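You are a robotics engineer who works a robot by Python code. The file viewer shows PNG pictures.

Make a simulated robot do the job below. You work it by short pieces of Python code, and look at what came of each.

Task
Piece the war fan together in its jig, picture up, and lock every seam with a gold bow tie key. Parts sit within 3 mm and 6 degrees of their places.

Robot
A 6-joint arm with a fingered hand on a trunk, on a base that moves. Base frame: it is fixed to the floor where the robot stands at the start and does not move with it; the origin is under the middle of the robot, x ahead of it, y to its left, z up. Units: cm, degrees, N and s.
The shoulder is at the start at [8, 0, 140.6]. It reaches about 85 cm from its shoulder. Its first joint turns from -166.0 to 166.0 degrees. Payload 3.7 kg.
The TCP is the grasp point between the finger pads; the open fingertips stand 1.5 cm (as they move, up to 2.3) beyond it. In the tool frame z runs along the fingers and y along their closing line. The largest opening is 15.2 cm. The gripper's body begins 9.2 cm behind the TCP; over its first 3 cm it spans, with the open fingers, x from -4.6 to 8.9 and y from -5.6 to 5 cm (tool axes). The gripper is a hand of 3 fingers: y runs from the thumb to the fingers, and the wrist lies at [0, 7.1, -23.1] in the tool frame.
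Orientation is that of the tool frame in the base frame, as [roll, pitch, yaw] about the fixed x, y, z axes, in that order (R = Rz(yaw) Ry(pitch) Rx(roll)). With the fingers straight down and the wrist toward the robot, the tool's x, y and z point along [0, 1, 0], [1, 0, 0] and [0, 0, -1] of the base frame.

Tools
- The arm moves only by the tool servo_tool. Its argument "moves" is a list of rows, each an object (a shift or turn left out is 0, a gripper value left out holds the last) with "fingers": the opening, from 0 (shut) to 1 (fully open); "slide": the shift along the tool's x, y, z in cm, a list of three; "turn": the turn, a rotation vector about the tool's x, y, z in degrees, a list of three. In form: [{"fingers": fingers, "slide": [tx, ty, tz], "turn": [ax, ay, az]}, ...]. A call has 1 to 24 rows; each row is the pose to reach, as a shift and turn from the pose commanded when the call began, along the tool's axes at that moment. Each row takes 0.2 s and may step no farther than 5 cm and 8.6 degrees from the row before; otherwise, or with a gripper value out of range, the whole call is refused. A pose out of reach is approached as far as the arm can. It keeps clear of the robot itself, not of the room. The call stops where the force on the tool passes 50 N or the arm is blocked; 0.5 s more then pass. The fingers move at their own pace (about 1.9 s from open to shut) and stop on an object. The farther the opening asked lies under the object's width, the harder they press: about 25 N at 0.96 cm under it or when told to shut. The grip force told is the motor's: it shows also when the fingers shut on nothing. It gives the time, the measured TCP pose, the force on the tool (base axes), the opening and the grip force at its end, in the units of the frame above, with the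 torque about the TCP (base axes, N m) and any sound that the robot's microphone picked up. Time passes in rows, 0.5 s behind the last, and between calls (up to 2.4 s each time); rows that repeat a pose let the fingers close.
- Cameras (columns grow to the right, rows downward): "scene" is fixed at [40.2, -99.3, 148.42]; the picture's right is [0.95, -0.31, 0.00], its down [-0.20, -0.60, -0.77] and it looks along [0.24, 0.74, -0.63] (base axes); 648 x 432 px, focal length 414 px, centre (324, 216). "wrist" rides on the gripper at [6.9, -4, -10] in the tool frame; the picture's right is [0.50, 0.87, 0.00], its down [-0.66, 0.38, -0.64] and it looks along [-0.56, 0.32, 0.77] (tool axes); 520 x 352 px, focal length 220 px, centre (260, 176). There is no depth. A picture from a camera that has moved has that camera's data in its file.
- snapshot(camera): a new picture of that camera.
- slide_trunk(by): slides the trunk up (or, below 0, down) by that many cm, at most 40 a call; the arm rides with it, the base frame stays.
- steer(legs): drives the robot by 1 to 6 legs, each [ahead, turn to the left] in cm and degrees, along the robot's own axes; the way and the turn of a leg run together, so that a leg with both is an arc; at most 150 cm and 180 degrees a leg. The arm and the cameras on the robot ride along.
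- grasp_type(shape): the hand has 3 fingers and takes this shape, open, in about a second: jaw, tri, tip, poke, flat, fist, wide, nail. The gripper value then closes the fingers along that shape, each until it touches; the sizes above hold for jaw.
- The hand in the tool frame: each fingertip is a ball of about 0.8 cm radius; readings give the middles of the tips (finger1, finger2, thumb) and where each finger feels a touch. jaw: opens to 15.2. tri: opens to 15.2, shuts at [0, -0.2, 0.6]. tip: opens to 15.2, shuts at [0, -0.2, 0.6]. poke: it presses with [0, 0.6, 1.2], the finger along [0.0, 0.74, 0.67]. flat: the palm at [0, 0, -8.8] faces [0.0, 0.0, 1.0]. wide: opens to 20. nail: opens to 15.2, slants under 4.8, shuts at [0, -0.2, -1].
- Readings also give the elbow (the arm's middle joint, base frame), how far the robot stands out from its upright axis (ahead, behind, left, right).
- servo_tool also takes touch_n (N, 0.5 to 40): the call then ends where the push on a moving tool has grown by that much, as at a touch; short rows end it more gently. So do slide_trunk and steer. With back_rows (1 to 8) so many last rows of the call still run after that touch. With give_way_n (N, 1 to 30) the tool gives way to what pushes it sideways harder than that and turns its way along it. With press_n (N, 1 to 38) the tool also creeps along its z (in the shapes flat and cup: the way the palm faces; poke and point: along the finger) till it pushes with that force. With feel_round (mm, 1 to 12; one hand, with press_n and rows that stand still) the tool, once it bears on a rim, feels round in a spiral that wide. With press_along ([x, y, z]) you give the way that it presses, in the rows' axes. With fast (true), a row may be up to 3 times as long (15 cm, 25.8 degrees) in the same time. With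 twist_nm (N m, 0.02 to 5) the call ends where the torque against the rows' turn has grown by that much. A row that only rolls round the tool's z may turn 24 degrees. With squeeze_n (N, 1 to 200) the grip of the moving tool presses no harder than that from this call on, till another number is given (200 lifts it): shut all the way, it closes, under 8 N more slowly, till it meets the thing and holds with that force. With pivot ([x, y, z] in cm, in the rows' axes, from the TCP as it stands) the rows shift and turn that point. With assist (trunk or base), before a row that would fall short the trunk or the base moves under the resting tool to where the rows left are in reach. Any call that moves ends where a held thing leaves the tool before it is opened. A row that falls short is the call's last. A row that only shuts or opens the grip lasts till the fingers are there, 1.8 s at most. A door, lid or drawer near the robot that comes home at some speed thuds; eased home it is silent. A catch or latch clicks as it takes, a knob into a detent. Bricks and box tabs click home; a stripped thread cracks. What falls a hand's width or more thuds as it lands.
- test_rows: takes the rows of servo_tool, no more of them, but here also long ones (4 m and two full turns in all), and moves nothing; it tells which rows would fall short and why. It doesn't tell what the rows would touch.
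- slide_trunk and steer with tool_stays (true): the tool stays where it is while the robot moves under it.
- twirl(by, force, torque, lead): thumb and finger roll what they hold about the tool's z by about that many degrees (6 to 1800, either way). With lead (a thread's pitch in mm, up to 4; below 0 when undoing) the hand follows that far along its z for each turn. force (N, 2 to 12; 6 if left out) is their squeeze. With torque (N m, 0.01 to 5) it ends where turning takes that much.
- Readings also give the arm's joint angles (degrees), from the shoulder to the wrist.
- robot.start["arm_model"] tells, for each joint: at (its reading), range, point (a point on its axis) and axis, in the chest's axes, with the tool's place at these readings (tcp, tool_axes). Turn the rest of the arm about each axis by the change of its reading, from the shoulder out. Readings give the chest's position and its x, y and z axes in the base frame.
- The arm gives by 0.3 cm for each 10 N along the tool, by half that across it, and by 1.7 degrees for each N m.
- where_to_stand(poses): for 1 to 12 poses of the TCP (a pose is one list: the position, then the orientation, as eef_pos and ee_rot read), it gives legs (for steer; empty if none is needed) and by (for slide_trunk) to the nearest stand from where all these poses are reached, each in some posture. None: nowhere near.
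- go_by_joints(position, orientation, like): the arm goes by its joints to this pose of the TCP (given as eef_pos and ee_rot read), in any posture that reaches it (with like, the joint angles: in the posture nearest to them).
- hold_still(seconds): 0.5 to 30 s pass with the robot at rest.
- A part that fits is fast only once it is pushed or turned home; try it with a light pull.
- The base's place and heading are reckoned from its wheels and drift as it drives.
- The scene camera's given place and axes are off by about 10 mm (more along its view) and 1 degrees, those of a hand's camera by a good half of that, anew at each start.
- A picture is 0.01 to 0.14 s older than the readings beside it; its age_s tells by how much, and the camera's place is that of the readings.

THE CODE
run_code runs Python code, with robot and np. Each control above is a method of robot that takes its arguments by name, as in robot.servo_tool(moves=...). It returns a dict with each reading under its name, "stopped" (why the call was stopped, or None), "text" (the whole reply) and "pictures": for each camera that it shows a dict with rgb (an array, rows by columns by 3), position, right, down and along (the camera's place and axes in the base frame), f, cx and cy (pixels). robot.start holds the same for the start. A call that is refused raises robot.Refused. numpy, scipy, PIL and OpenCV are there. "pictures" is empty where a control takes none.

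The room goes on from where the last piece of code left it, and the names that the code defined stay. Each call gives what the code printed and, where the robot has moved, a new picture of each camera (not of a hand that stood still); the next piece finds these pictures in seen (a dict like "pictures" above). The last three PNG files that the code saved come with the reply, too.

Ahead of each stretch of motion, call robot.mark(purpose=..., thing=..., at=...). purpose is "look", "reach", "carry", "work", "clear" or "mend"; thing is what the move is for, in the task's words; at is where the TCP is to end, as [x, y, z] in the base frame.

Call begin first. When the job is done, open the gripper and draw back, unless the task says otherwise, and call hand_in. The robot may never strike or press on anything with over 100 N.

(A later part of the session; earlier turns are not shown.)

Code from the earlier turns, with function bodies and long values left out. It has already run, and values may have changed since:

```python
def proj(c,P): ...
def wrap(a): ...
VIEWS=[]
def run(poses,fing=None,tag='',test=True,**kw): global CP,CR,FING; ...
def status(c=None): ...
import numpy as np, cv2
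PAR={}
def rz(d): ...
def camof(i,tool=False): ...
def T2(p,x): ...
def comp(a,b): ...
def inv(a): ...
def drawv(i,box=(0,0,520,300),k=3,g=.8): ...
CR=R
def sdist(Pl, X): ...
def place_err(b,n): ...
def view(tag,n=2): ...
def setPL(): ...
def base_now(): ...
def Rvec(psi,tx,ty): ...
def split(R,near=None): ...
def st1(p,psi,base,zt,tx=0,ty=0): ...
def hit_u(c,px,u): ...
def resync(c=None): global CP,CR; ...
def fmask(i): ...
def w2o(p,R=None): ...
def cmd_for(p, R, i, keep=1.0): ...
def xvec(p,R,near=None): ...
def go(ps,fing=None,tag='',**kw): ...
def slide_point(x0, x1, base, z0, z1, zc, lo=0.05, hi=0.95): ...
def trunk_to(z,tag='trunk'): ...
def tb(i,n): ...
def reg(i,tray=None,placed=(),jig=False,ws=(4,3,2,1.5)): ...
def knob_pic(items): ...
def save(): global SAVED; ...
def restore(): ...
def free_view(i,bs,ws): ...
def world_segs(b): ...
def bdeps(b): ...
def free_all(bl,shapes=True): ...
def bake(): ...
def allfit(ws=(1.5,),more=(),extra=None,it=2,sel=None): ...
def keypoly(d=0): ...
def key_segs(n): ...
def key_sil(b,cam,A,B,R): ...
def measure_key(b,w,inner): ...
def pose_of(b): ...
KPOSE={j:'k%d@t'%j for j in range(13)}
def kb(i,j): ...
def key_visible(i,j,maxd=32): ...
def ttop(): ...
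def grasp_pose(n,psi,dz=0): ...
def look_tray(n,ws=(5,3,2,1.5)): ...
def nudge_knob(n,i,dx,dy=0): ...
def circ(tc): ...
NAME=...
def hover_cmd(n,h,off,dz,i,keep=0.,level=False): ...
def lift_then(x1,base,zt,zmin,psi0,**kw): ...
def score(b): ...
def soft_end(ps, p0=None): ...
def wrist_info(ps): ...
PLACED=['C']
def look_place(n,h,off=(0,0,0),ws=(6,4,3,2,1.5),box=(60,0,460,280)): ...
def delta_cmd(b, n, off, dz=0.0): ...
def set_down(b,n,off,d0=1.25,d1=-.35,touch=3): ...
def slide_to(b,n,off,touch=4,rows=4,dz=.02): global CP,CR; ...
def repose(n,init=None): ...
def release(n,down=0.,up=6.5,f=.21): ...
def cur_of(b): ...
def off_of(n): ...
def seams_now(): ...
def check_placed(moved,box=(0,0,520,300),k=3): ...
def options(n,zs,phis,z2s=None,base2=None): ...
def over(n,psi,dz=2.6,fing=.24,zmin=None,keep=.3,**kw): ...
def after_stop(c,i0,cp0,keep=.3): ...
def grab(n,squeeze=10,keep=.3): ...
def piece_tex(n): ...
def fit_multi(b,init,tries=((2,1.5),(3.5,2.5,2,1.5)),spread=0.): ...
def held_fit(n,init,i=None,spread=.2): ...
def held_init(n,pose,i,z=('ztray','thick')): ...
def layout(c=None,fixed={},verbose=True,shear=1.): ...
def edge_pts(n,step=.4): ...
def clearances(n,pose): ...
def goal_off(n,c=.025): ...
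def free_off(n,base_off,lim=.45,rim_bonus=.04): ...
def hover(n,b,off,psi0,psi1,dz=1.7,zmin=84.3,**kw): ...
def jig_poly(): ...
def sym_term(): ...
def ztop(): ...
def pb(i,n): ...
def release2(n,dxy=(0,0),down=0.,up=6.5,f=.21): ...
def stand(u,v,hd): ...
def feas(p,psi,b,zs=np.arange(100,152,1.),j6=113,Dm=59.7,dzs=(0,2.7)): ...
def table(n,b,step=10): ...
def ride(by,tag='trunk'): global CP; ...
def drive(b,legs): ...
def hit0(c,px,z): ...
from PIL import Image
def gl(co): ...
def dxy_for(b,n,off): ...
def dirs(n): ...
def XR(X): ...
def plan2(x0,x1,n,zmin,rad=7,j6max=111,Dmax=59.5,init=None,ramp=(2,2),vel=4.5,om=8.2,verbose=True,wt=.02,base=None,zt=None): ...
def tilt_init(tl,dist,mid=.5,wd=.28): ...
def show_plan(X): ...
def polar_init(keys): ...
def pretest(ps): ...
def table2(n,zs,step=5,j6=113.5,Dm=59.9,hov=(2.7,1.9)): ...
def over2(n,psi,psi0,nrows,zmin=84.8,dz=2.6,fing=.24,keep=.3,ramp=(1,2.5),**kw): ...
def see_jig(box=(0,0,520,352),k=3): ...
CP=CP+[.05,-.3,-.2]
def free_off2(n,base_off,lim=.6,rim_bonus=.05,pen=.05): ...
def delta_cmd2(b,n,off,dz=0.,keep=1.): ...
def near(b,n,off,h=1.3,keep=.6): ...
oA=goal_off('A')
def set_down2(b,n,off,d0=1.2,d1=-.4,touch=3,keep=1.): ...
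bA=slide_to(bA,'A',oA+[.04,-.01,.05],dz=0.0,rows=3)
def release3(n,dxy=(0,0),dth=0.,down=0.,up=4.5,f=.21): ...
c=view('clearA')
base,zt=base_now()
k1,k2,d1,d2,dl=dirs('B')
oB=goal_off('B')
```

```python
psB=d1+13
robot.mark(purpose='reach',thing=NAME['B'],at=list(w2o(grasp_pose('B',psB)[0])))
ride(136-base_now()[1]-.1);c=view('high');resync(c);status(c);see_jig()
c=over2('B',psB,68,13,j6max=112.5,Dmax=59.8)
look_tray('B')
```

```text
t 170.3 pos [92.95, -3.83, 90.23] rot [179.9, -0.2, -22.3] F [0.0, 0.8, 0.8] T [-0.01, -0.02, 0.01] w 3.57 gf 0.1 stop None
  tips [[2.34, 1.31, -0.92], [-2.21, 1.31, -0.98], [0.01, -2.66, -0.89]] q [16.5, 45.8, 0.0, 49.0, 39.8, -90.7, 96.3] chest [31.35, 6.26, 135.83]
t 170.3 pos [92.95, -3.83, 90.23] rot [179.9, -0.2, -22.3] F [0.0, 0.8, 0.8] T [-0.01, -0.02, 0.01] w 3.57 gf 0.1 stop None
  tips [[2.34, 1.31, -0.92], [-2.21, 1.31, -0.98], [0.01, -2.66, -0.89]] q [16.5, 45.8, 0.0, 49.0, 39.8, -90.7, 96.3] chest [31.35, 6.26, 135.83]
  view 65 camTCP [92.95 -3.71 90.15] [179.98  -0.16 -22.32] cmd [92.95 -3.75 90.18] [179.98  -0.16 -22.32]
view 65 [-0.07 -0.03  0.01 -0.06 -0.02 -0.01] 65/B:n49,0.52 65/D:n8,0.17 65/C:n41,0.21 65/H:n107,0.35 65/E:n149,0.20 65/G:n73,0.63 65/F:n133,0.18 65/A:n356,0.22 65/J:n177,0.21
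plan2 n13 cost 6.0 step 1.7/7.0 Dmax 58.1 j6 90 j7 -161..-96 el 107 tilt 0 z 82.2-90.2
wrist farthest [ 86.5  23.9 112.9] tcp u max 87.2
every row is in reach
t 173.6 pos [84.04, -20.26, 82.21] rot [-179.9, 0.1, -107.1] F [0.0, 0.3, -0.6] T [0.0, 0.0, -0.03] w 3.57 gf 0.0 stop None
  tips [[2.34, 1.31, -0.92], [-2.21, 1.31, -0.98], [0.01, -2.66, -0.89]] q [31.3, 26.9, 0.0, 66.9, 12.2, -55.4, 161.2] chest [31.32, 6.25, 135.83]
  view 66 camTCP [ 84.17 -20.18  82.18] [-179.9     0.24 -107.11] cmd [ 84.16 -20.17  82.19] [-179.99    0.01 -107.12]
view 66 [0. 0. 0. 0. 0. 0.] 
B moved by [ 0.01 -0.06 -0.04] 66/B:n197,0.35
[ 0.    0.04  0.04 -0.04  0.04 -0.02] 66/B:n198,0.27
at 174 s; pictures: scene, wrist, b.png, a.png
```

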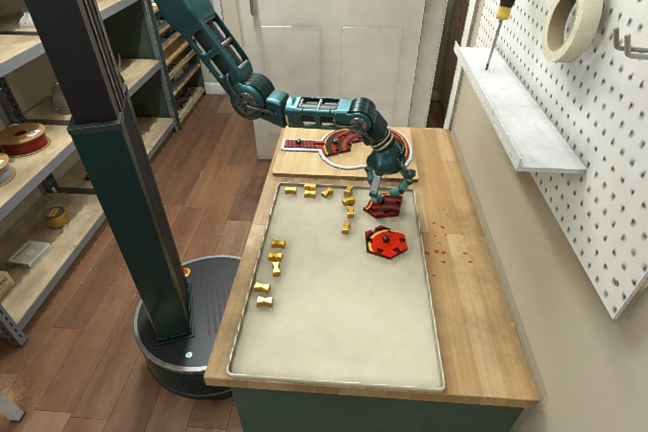

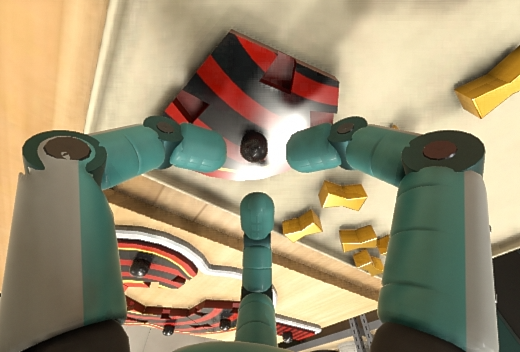

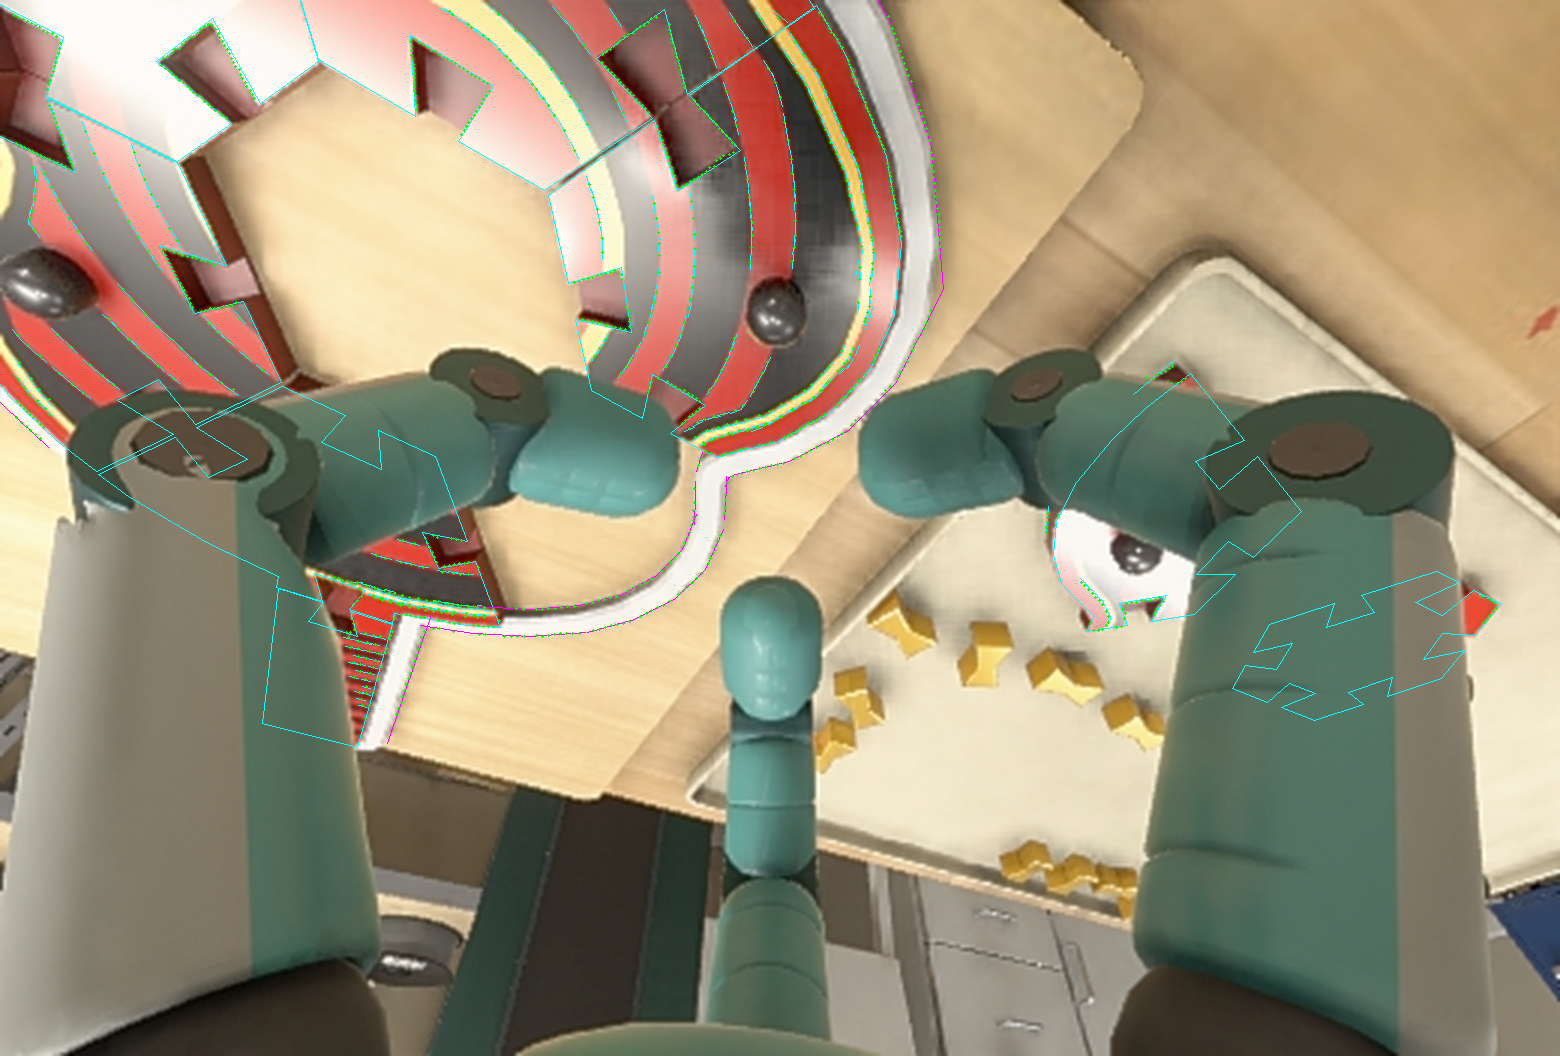

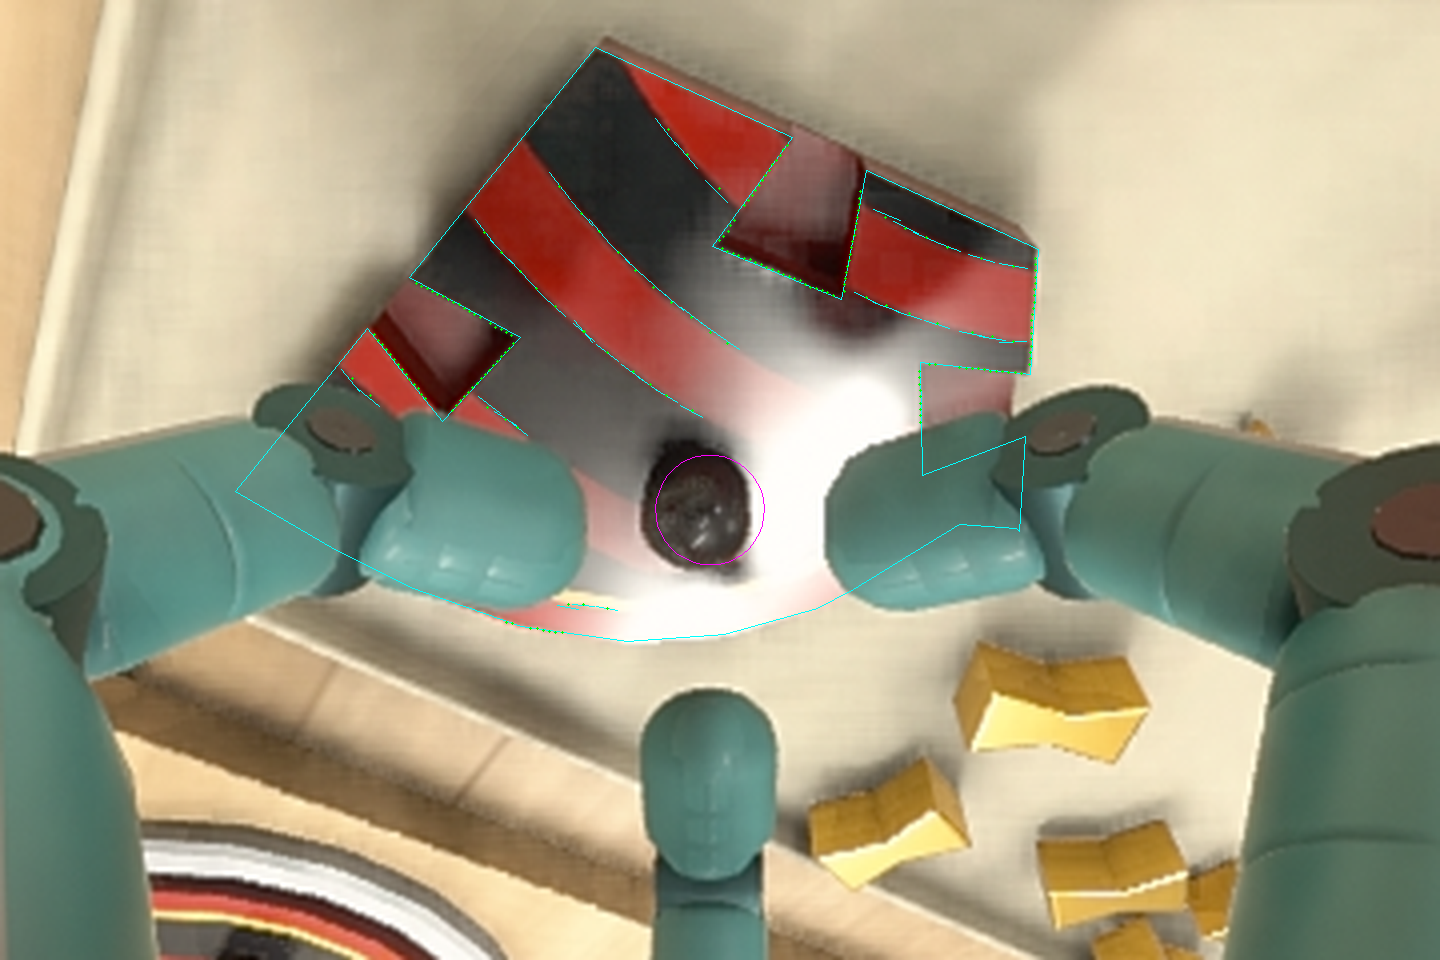

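```python
nudge_knob('B',66,-3.2,1.2)
bB=grab('B',keep=.6)
if bB is not None: drawv(len(VIEWS)-1,(60,0,460,280),3).save('a.png')
```

```text
STOPPED stopped in row 8: the force on the tool changed by as much as was asked; the commanded pose now lies on the row's line, as far along as the tool got
touch z over top -0.1 [None, None, [0.0, -2.58, -0.24]] [1.2, 0.0, 1.0]
t 177.4 pos [84.27, -20.05, 79.49] rot [-179.9, 0.1, -107.0] F [-0.4, -1.2, 1.0] T [0.01, 0.0, 0.0] w 1.48 gf 8.3 stop None
  tips [[1.23, 0.67, -1.06], [-1.49, 0.89, -1.05], [-0.02, -1.61, -1.06]] q [31.1, 27.8, 0.0, 59.3, 13.1, -48.8, 159.5] chest [31.41, 6.21, 135.83]
  view 68 camTCP [ 84.29 -20.07  79.5 ] [-179.96    0.12 -107.02] cmd [ 84.32 -20.06  79.49] [ 179.96   -0.11 -107.12]
[[0.72, 0.38, -0.81], [-0.91, 0.49, -0.96], [-0.04, -1.07, -0.91]] [-0.13 -0.1   0.98]
held [   0.48    0.16 -161.6    -0.14   -0.07   -0.25] 68/B:n324,0.20 score 186 knob [-0.05 -0.02 -0.14]
view 68 [0. 0. 0. 0. 0. 0.]
at 177 s; pictures: scene, wrist, a.png
```

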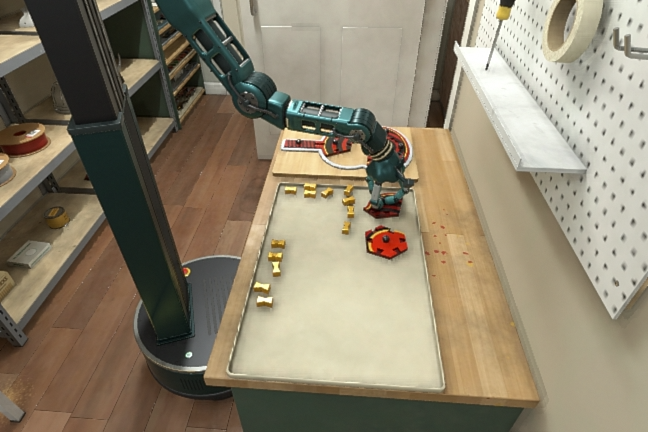

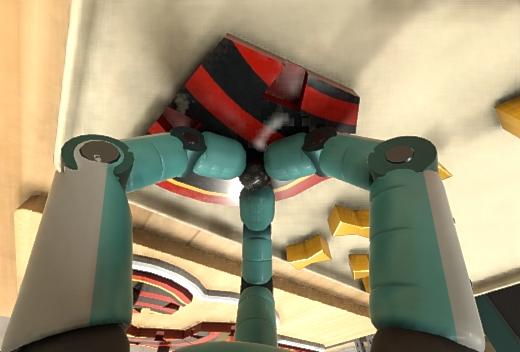

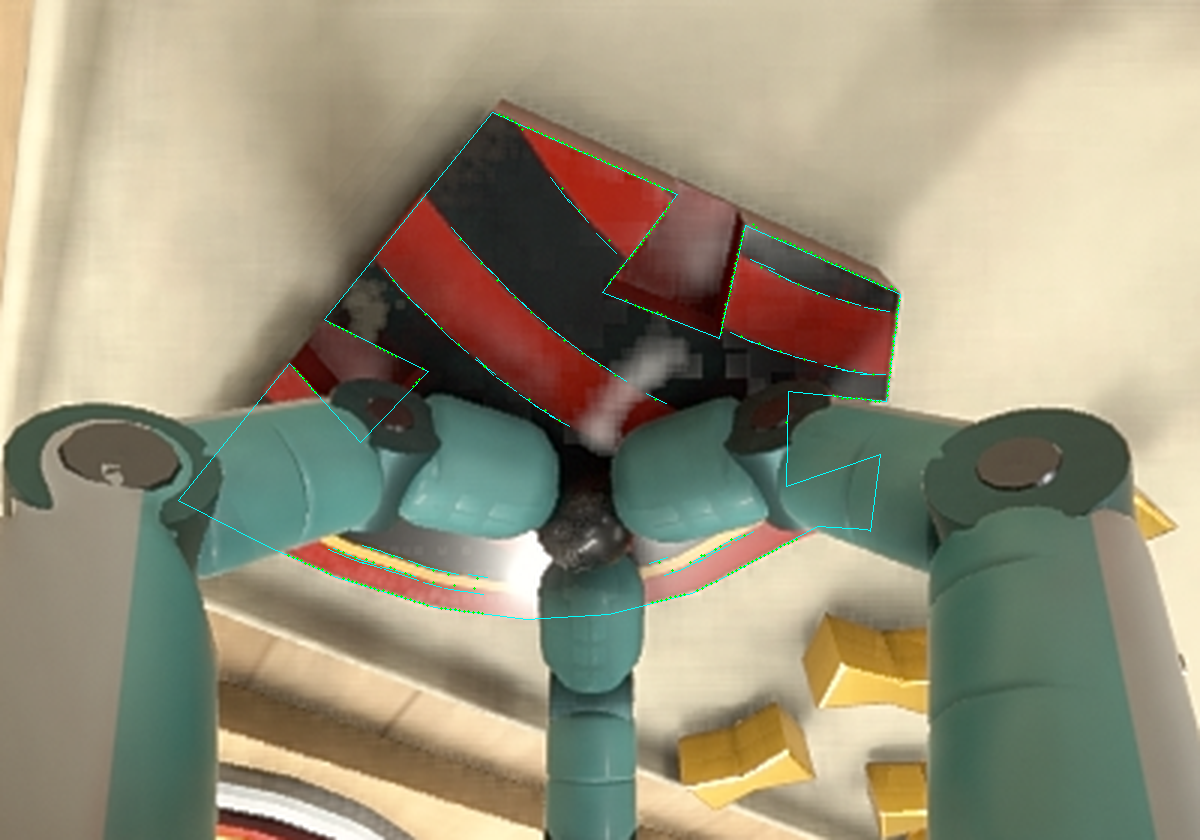

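```python
save();allfit();piece_tex('B');allfit();FAN=layout();oB=goal_off('B');eB=free_off2('B',oB,.4,pen=.02)
VB=T2(FAN['B']+oB,PAR['V_B'].reshape(-1,2));print(np.c_[VB,sdist(jig_poly(),VB)].round(2))
hB=PAR[bB['pose']].copy();hB[3]=-.22
(p1,R1),g=hover_cmd('B',hB,oB,1.8,bB['view'],keep=0.)
x0=xvec(CP+[0,0,1.8],CR,-17);x0[4:]=0;x1=xvec(p1,R1,113);x1[4:]=0
ps2,X2=plan2(x0,x1,18,84.4,Dmax=59.5,j6max=112,ramp=(2.5,2));ps2[-1]=(p1,R1);show_plan(X2)
ps=[(CP+[0,0,.5],CR),(CP+[0,0,1.8],CR)]+soft_end(ps2)
if pretest(ps):
    robot.mark(purpose='carry',thing=NAME['B'],at=list(w2o(g)))
    r=go(ps,tag='carryB');c=view('hoverB');status(c);print(r.get('touch'));bB=look_place('B',hB,box=(0,0,520,300))
```

```text
tex 196
gap,clear [0.079 0.087]
gap,clear [0.112 0.1  ]
HC[ 0.04 -0.08 -0.09] HE[0.12 0.06 0.21] EG[ 0.06 -0.03 -0.43] GF[ 0.02 -0.04 -0.06] FA[ 0.07 -0.03  1.25] AB[ 0.16  0.02 -0.97] BH[ 0.13  0.   -0.04] HD[0.11 0.01 0.29] BD[ 0.14 -0.02  0.33] AD[ 0.13  0.02 -0.93] FD[ 0.1  -0.06  0.37] GD[0.1  0.02 0.28] ED[ 0.21  0.01 -4.23]
goal B [-0.01 -0.05  0.02] {'rim': -0.0, 'H': 0.13, 'A': 0.12}
entry [ 0.02  0.   -0.02] {'rim': 0.04, 'H': 0.1, 'A': 0.11}
[[ 26.5   -6.03   4.6 ]
 [ 21.39  -2.27   8.98]
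 [ 13.42  -6.65  -0.  ]
 [ 14.3   -8.05   0.02]
 [ 15.26  -9.25   0.07]
 [ 16.86 -10.64   0.02]
 [ 18.73 -11.52   0.01]
 [ 20.56 -11.79   0.04]
 [ 22.5  -11.58   0.  ]
 [ 23.07 -11.32   0.03]
 [ 25.2  -10.37   0.16]
 [ 26.   -10.73   0.04]
 [ 26.06 -10.77   0.04]]
plan2 n18 cost 9.2 step 1.6/7.5 Dmax 56.6 j6 112 j7 -161..-60 el 106 tilt 0 z 81.3-85.3
[[  85.6   13.7   81.3  -17.1    0.    78.5   13.1  104.3   55.    53.1 -161.   107.1]
 [  85.1   14.6   82.6  -10.8    0.    78.2   13.2  105.6   54.    58.  -154.7  106.9]
 [  84.7   15.6   83.8   -3.7    0.    78.    13.3  106.8   53.1   62.9 -148.2  106.7]
 [  84.2   16.7   84.5    3.6    0.    77.8   13.6  107.6   52.5   67.3 -141.8  106.6]
 [  83.6   17.8   84.9   11.2    0.    77.7   13.9  108.    52.2   71.2 -135.5  106.5]
 [  83.1   18.9   85.1   18.7    0.    77.8   14.2  108.2   52.1   75.  -129.4  106.5]
 [  82.5   20.1   85.2   26.1    0.    77.9   14.7  108.2   52.1   78.6 -123.6  106.5]
 [  82.    21.2   85.2   33.5    0.    78.    15.3  108.2   52.1   82.1 -118.2  106.6]
 [  81.4   22.4   85.2   40.8    0.    78.2   16.   108.2   52.3   85.6 -113.   106.6]
 [  80.9   23.5   85.2   48.     0.    78.5   16.8  108.2   52.4   89.1 -108.1  106.7]
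 [  80.3   24.7   85.2   55.2    0.    78.8   17.8  108.3   52.6   92.7 -103.3  106.9]
 [  79.8   25.8   85.3   62.5    0.    79.1   18.8  108.3   52.8   96.3  -98.7  107.1]
 [  79.2   27.    85.3   69.8    0.    79.5   19.9  108.4   53.    99.8  -94.   107.3]
 [  78.6   28.1   85.3   77.3    0.    79.8   21.2  108.4   53.3  103.2  -89.2  107.5]
 [  78.1   29.2   85.2   84.8    0.    80.2   22.5  108.3   53.7  106.3  -84.1  107.8]
 [  77.6   30.4   85.    92.3    0.    80.5   23.9  108.    54.2  109.   -78.7  108.1]
 [  77.1   31.4   84.4   99.7    0.    80.8   25.4  107.5   54.9  111.   -72.8  108.4]
 [  76.6   32.4   83.4  106.7    0.    81.1   26.9  106.5   55.7  111.9  -66.5  108.7]
 [  76.2   33.3   82.4  113.1    0.    81.2   28.3  105.5   56.6  112.   -60.3  109.2]]
every row is in reach
t 182.1 pos [82.94, 1.67, 82.27] rot [-179.8, 0.3, 22.9] F [0.7, 0.3, -0.8] T [0.0, -0.02, 0.02] w 1.44 gf 10.1 stop None
  tips [[1.17, 0.74, -1.1], [-1.3, 0.76, -1.02], [-0.05, -1.44, -1.11]] q [12.0, 33.0, 0.0, 56.3, 34.1, -111.9, 60.4] chest [31.46, 6.21, 135.83]
  view 69 camTCP [82.96  1.47 82.26] [-179.77    0.2    22.89] cmd [83.09  1.61 82.39] [180.    0.   23.1]
[[0.68, 0.39, -0.76], [-0.81, 0.55, -1.01], [0.02, -0.86, -1.05]]
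held [   0.52    0.1  -161.68   -0.25    0.45    0.18] 69/B:n344,0.18 score 204 knob [-0.01 -0.08 -0.25]
view [ 0.06  0.17 -0.03 -0.16  0.06 -0.03] [0.005 0.004 0.006 0.049 0.051 0.019] ['69/J:n72,0.21', '69/C:n36,0.56', '69/H:n252,0.19', '69/E:0', '69/G:0', '69/F:0', '69/A:n237,0.27']
  err in jig frame [-0.09  0.02 -0.31] height 1.67 tilt [ 0.34 -0.46]
at 182 s; pictures: scene, wrist, a.png
```

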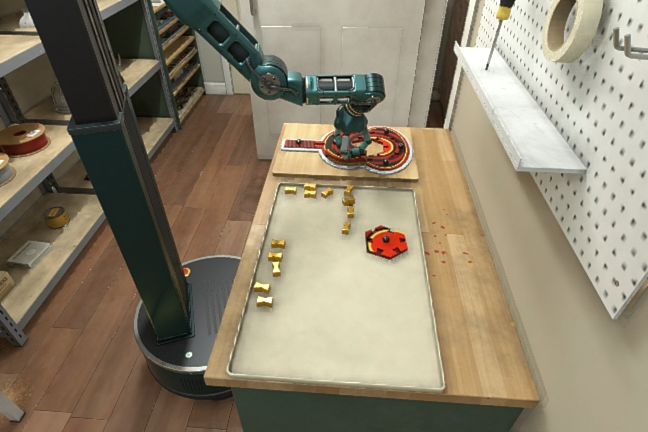

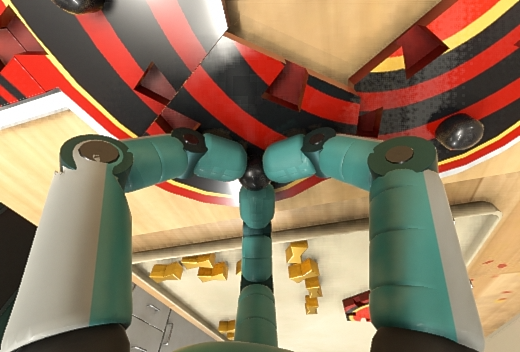

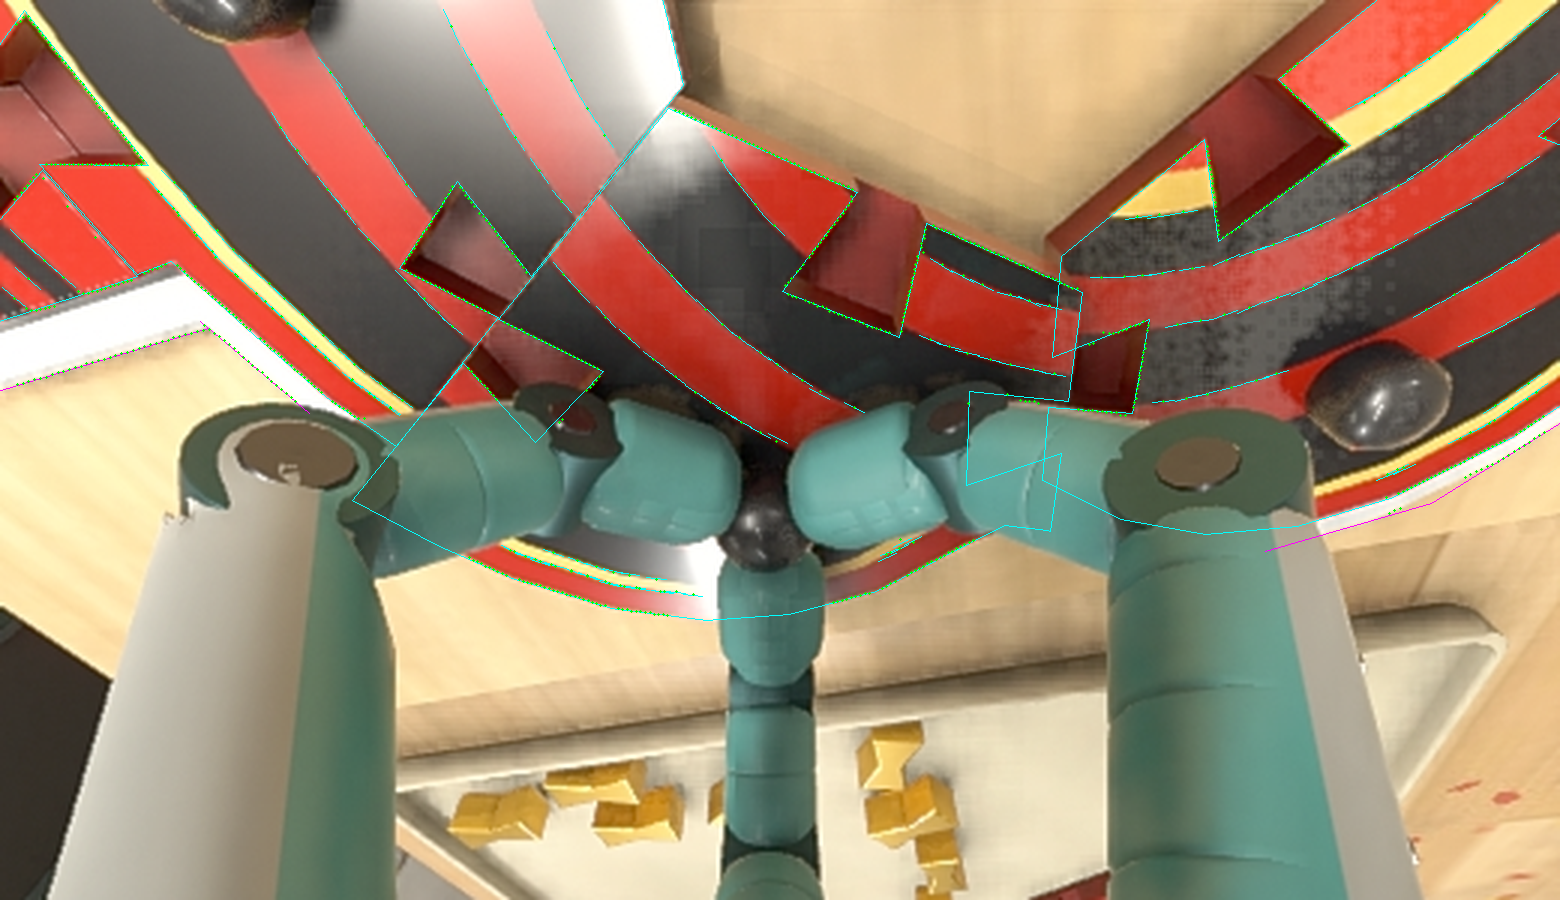

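```python
save();allfit();FAN=layout();oB=goal_off('B');place_err(bB,'B');eB=oB+[0,-.01,0]
bB=near(bB,'B',eB,1.28,keep=.7)
```

```text
gap,clear [0.083 0.087]
gap,clear [0.117 0.1  ]
HC[ 0.04 -0.07 -0.15] HE[0.12 0.06 0.18] EG[ 0.06 -0.03 -0.43] GF[ 0.02 -0.04 -0.05] FA[ 0.07 -0.03  1.26] AB[ 0.18  0.02 -0.97] BH[ 0.14  0.   -0.05] HD[0.11 0.01 0.28] BD[ 0.15 -0.02  0.34] AD[ 0.14  0.02 -0.96] FD[ 0.1  -0.06  0.36] GD[0.1  0.02 0.29] ED[ 0.21  0.01 -4.24]
goal B [-0.01 -0.05  0.03] {'rim': -0.01, 'H': 0.13, 'A': 0.14}
  err in jig frame [-0.09  0.02 -0.3 ] height 1.68 tilt [ 0.29 -0.52]
t 183.2 pos [83.04, 1.52, 81.84] rot [-179.8, 0.1, 23.4] F [0.1, 0.3, -0.2] T [-0.02, -0.02, 0.02] w 1.43 gf 9.3 stop None
  tips [[1.17, 0.74, -1.1], [-1.3, 0.76, -1.02], [-0.05, -1.44, -1.11]] q [12.1, 33.5, 0.0, 54.5, 33.6, -111.1, 59.2] chest [31.46, 6.22, 135.83]
  view 70 camTCP [83.14  1.47 81.93] [-179.83    0.18   23.29] cmd [83.11  1.5  81.95] [-179.97    0.09   23.36]
held [   0.53    0.1  -161.67   -0.26    0.54    0.23] 70/B:n345,0.18 score 203 knob [-0.   -0.09 -0.26]
view [-0.01  0.03 -0.04 -0.12  0.06  0.01] [0.005 0.004 0.006 0.049 0.053 0.02 ] ['70/J:n65,0.14', '70/C:n16,0.74', '70/H:n245,0.16', '70/E:0', '70/G:0', '70/F:0', '70/A:n214,0.20']
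  err in jig frame [ 0.06 -0.05  0.12] height 1.33 tilt [ 0.3  -0.55]
{'rim': -0.01, 'H': 0.16, 'A': 0.08}
at 183 s; pictures: scene, wrist, a.png
```

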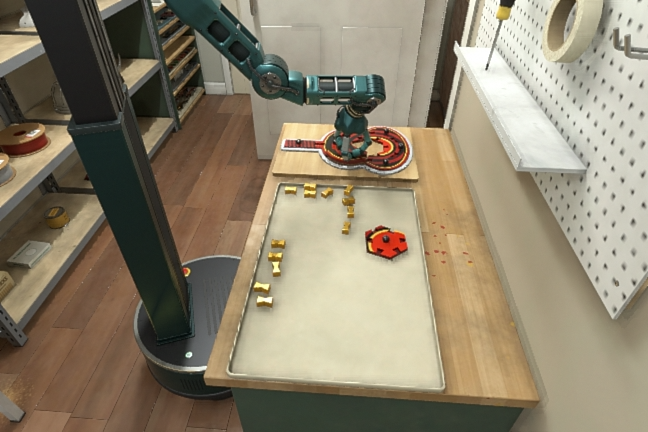

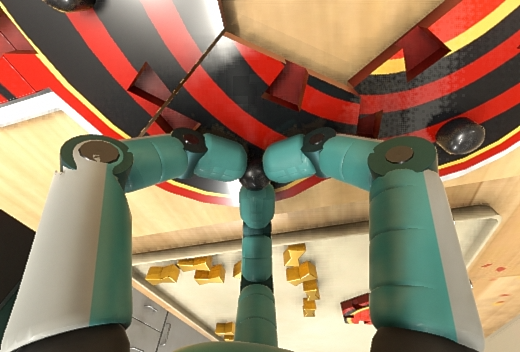

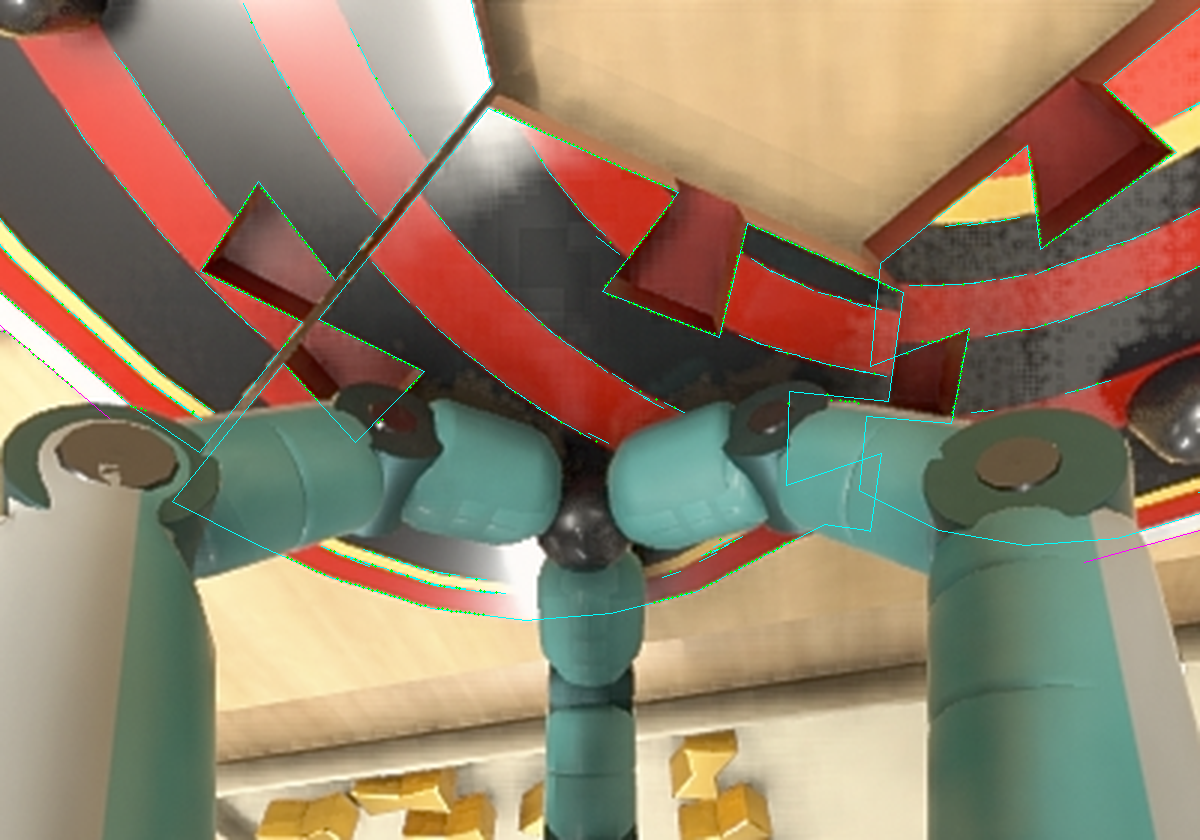

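```python
bB=set_down2(bB,'B',oB+[.01,.02,0],d0=1.15)
```

```text
STOPPED stopped in row 10: the force on the tool changed by as much as was asked; the commanded pose now lies on the row's line, as far along as the tool got
t 185.7 pos [82.99, 1.42, 80.58] rot [-179.7, 0.2, 23.5] F [1.4, 2.0, -0.1] T [0.02, -0.01, -0.03] w 1.5 gf 10.0 stop stopped in row 10: the force on the tool changed by as much as was asked; the commanded pose now lies on the row's line, as far along as the tool got
  tips [[1.17, 0.74, -1.1], [-1.27, 0.76, -1.15], [-0.05, -1.44, -1.11]] q [12.2, 34.1, 0.0, 50.6, 32.9, -108.4, 57.2] chest [31.49, 6.2, 135.87]
  view 71 camTCP [83.1   1.39 80.65] [-179.9     0.16   23.47] cmd [83.06  1.54 80.66] [-179.97    0.09   23.27]
[[0.59, 0.36, -0.91], [-0.86, 0.56, -1.17], [0.03, -0.88, -1.05]]
held [   0.53    0.09 -161.92   -0.29    0.45    0.54] 71/B:n363,0.17 score 216 knob [ 0.   -0.09 -0.29]
view [-0.03  0.11 -0.09 -0.08  0.13 -0.11] [0.004 0.003 0.004 0.039 0.039 0.022] ['71/J:n134,0.13', '71/C:n6,0.79', '71/H:n193,0.17', '71/E:0', '71/G:0', '71/F:0', '71/A:n211,0.23']
  err in jig frame [ 0.   -0.07 -0.06] height 0.04 tilt [ 0.   -0.58]
{'rim': -0.02, 'H': 0.15, 'A': 0.12}
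at 186 s; pictures: scene, wrist, a.png
```

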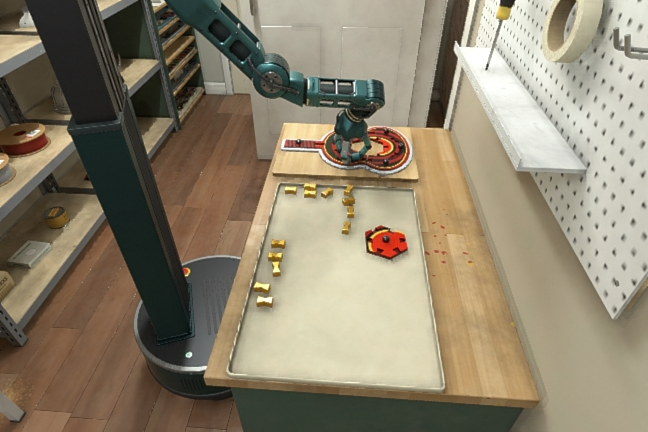

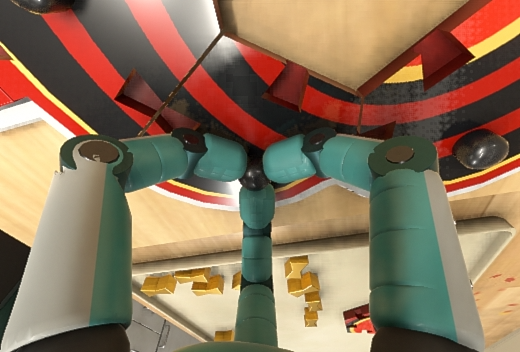

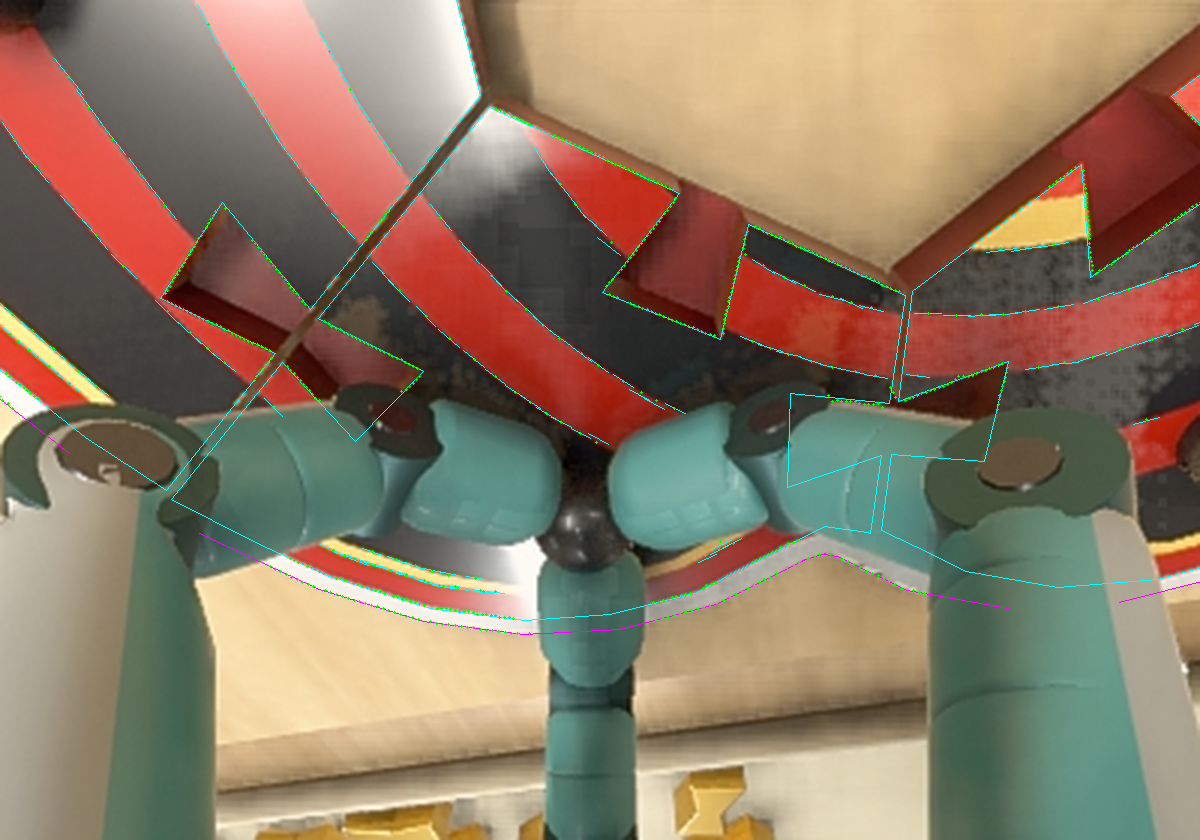

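```python
r=release('B',down=.06,up=5.5);c=view('clearB');status(c)
repose('B',cur_of(bB));PLACED.append('B');check_placed('B');save()
```

```text
TEST: would fall short: row 6, 7 (row 6: joint 5 at its end (1 is at the shoulder); short by 0.7 cm and 0.0 degrees; the last pose is in reach with the trunk moved by 5.0 cm; with assist the robot looks for a place from which the rows are in reach)
fingertips at the last pose, as now bent (base frame): [[84.4, 1.3, 87.2], [82.1, 0.2, 87.2], [82.4, 2.9, 87.2]]
Traceback (most recent call last):
  File "code132", line 2, in <module>
    r=release('B',down=.06,up=5.5);c=view('clearB');status(c)
  File "code63", line 9, in release
    return run(ps,fing=([None] if down>.03 else [])+[f,f,f,f,.24,.24],tag='clear'+n)
  File "code10", line 29, in run
    if OKTXT not in t: print('TEST:',t);raise RuntimeError('rows fall short')
                                        ^^^^^^^^^^^^^^^^^^^^^^^^^^^^^^^^^^^^^
RuntimeError: rows fall short
at 186 s; pictures: scene, wrist
```

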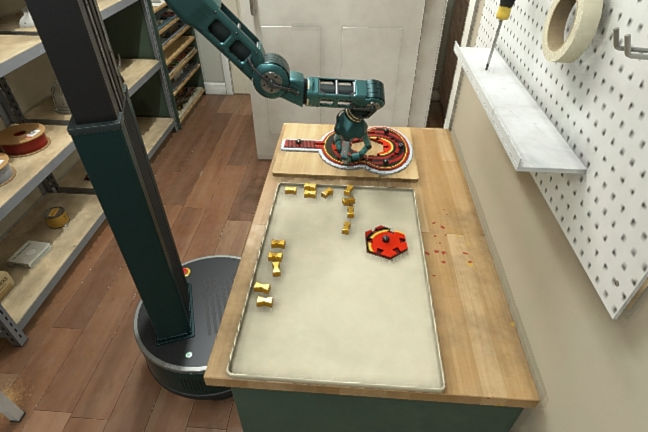

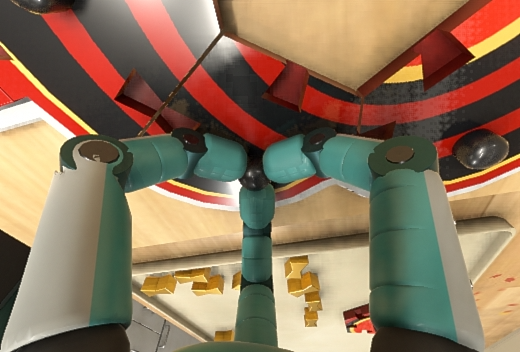

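```python
p0=CP-[0,0,.06];robot.mark(purpose='clear',thing=NAME['B'],at=list(p0+[.8,-1.5,5]))
ps=[(p0+[0,0,z],CR) for z in (0,.02,.06,.25,1.7)]+[(p0+[.2,-.4,3.4],rz(-7.5)@CR),(p0+[.8,-1.5,5],rz(-15)@CR)]
r=run(ps,fing=[None,.21,.21,.21,.21,.24,.24],tag='clearB');c=view('clearB');status(c)
repose('B',cur_of(bB));PLACED.append('B');check_placed('B');save()
```

```text
t 188.3 pos [83.63, 0.06, 85.52] rot [-179.8, 0.1, 8.4] F [-0.2, 0.2, -0.2] T [0.01, 0.01, 0.0] w 3.53 gf 0.1 stop None
  tips [[2.29, 1.25, -1.0], [-2.31, 1.29, -0.88], [0.11, -2.58, -0.93]] q [14.8, 31.3, 0.0, 66.5, 39.1, -111.7, 76.1] chest [31.47, 6.16, 135.9]
  view 72 camTCP [83.65 -0.26 85.55] [-179.76    0.14    8.3 ] cmd [83.86  0.04 85.6 ] [-179.97    0.09    8.27]
view [ 0.01  0.27  0.02 -0.13  0.03 -0.  ] ['72/J:n120,0.26', '72/C:n115,0.26', '72/H:n210,0.23', '72/E:0', '72/G:0', '72/F:0', '72/A:n345,0.19', '72/B:n337,0.24'] [array([0.01, 0.01, 0.08])]
seams (gap,shear,angle): HC[ 0.04 -0.07 -0.15] HE[0.12 0.06 0.18] EG[ 0.06 -0.03 -0.43] GF[ 0.02 -0.04 -0.05] FA[ 0.07 -0.03  1.26] AB[ 0.16  0.   -1.05] BH[ 0.15 -0.01  0.03]
off place: C[-0.02 -0.05 -0.18] H[-0.05 -0.    0.06] E[-0.    0.    0.17] G[-0.01  0.03  0.04] F[ 0.01  0.09 -0.05] A[0.11 0.02 1.08] B[ 0.01 -0.07 -0.05]
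at 188 s; pictures: scene, wrist, a.png
```

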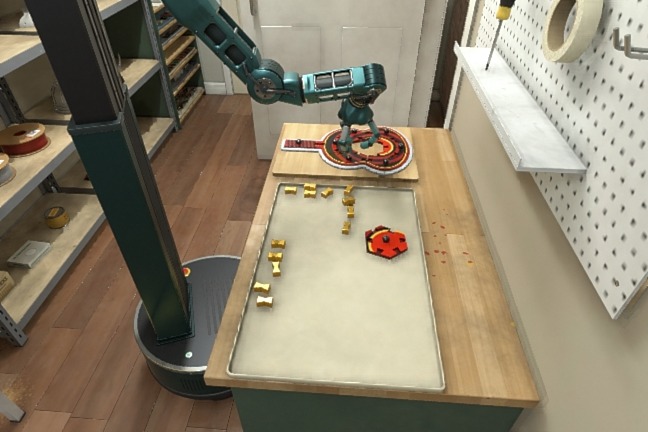

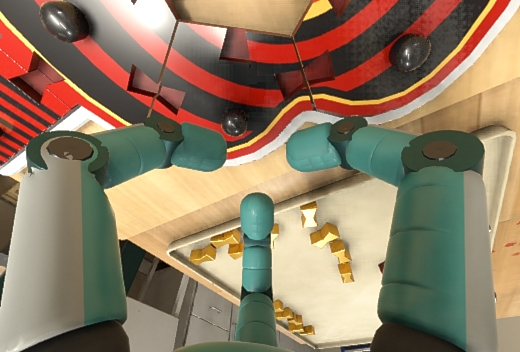

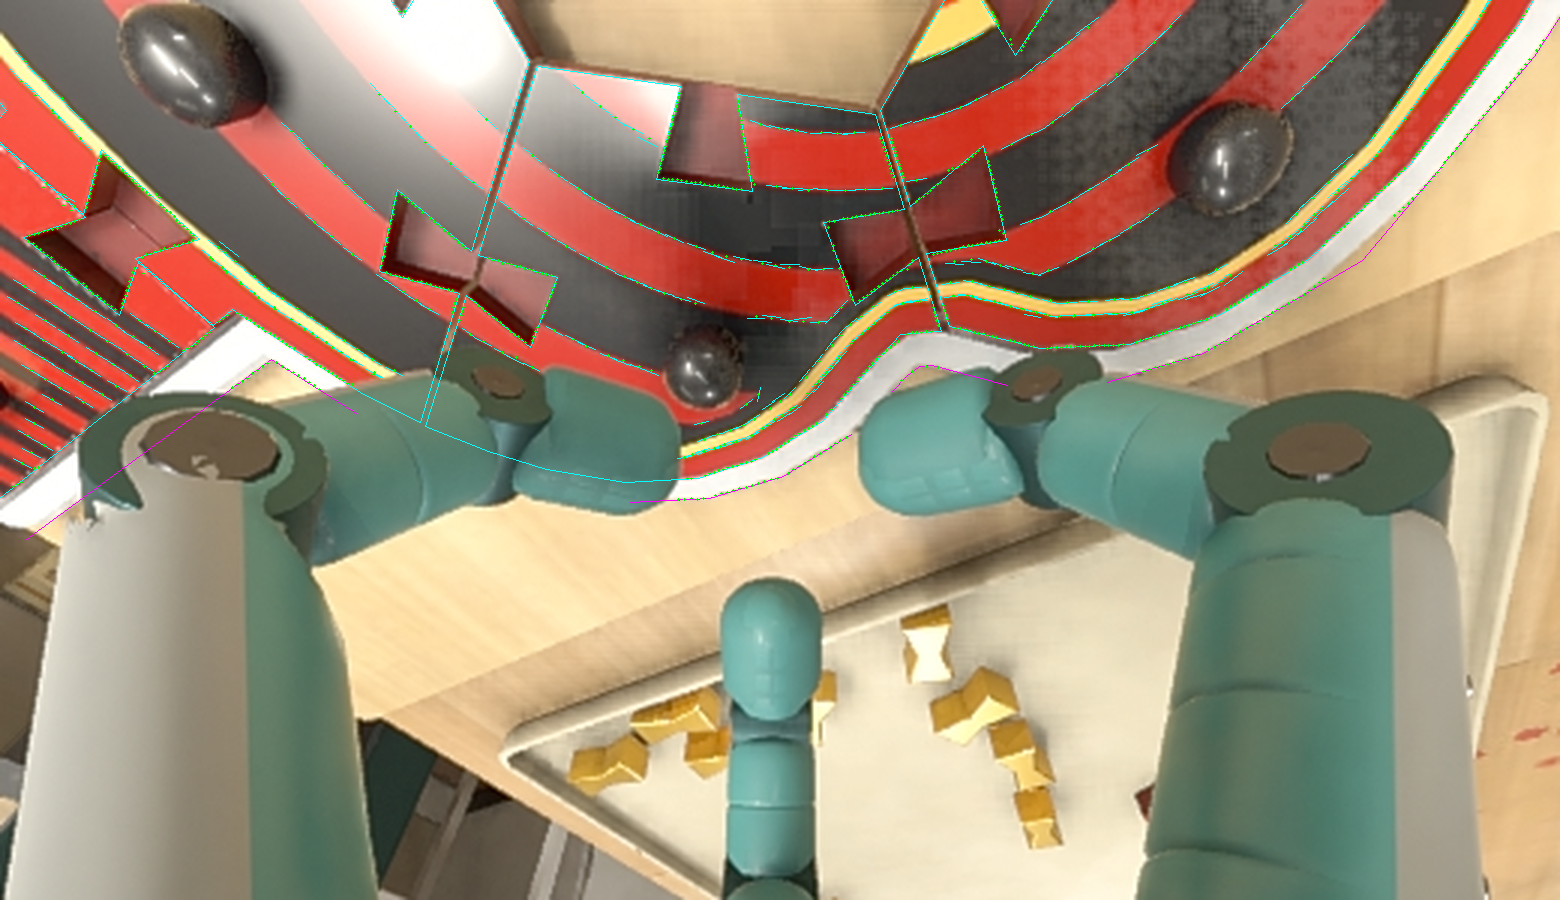

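```python
from PIL import ImageDraw
import cv2
print(keypoly(),PAR['ztray'],PAR['scale'])
def key_pts(pose,z0=None):
    z0=PAR['ztray'][0] if z0 is None else z0;Q=T2(pose[:3],keypoly());return np.c_[Q,np.full(len(Q),z0)],np.c_[Q,np.full(len(Q),z0+PAR['key'][3])]
def draw_keys(i,box=(0,0,520,352),k=3,js=None,poses=None):
    cam=camof(i);im=Image.fromarray(VIEWS[i]['rgb']).crop(box).resize(((box[2]-box[0])*k,(box[3]-box[1])*k),Image.BICUBIC);d=ImageDraw.Draw(im)
    for j in (KPOSE if js is None else js):
        B_,T_=key_pts(PAR[KPOSE[j]] if poses is None else poses[j])
        if ((T_-cam['position'])@cam['along']).min()<2: continue
        qb,qt=[(proj(cam,x)-box[:2])*k for x in (B_,T_)]
        d.line([tuple(x) for x in np.r_[qb,qb[:1]]],fill=(0,0,255));d.line([tuple(x) for x in np.r_[qt,qt[:1]]],fill=(255,0,0));d.text(tuple(qt.mean(0)),str(j),fill=(0,0,0))
    return im
draw_keys(56,(130,0,520,290),4).save('a.png');draw_keys(66,(260,40,520,300),4).save('b.png');draw_keys(72,(160,180,400,340),6).save('c.png')
```

```text
[[ 0.         -0.43203857]
 [ 1.59652562 -0.88156754]
 [ 1.59652562  0.88156754]
 [ 0.          0.43203857]
 [-1.59652562  0.88156754]
 [-1.59652562 -0.88156754]] [78.53090744] [0. 0.]
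at 188 s; pictures: a.png, b.png, c.png
```

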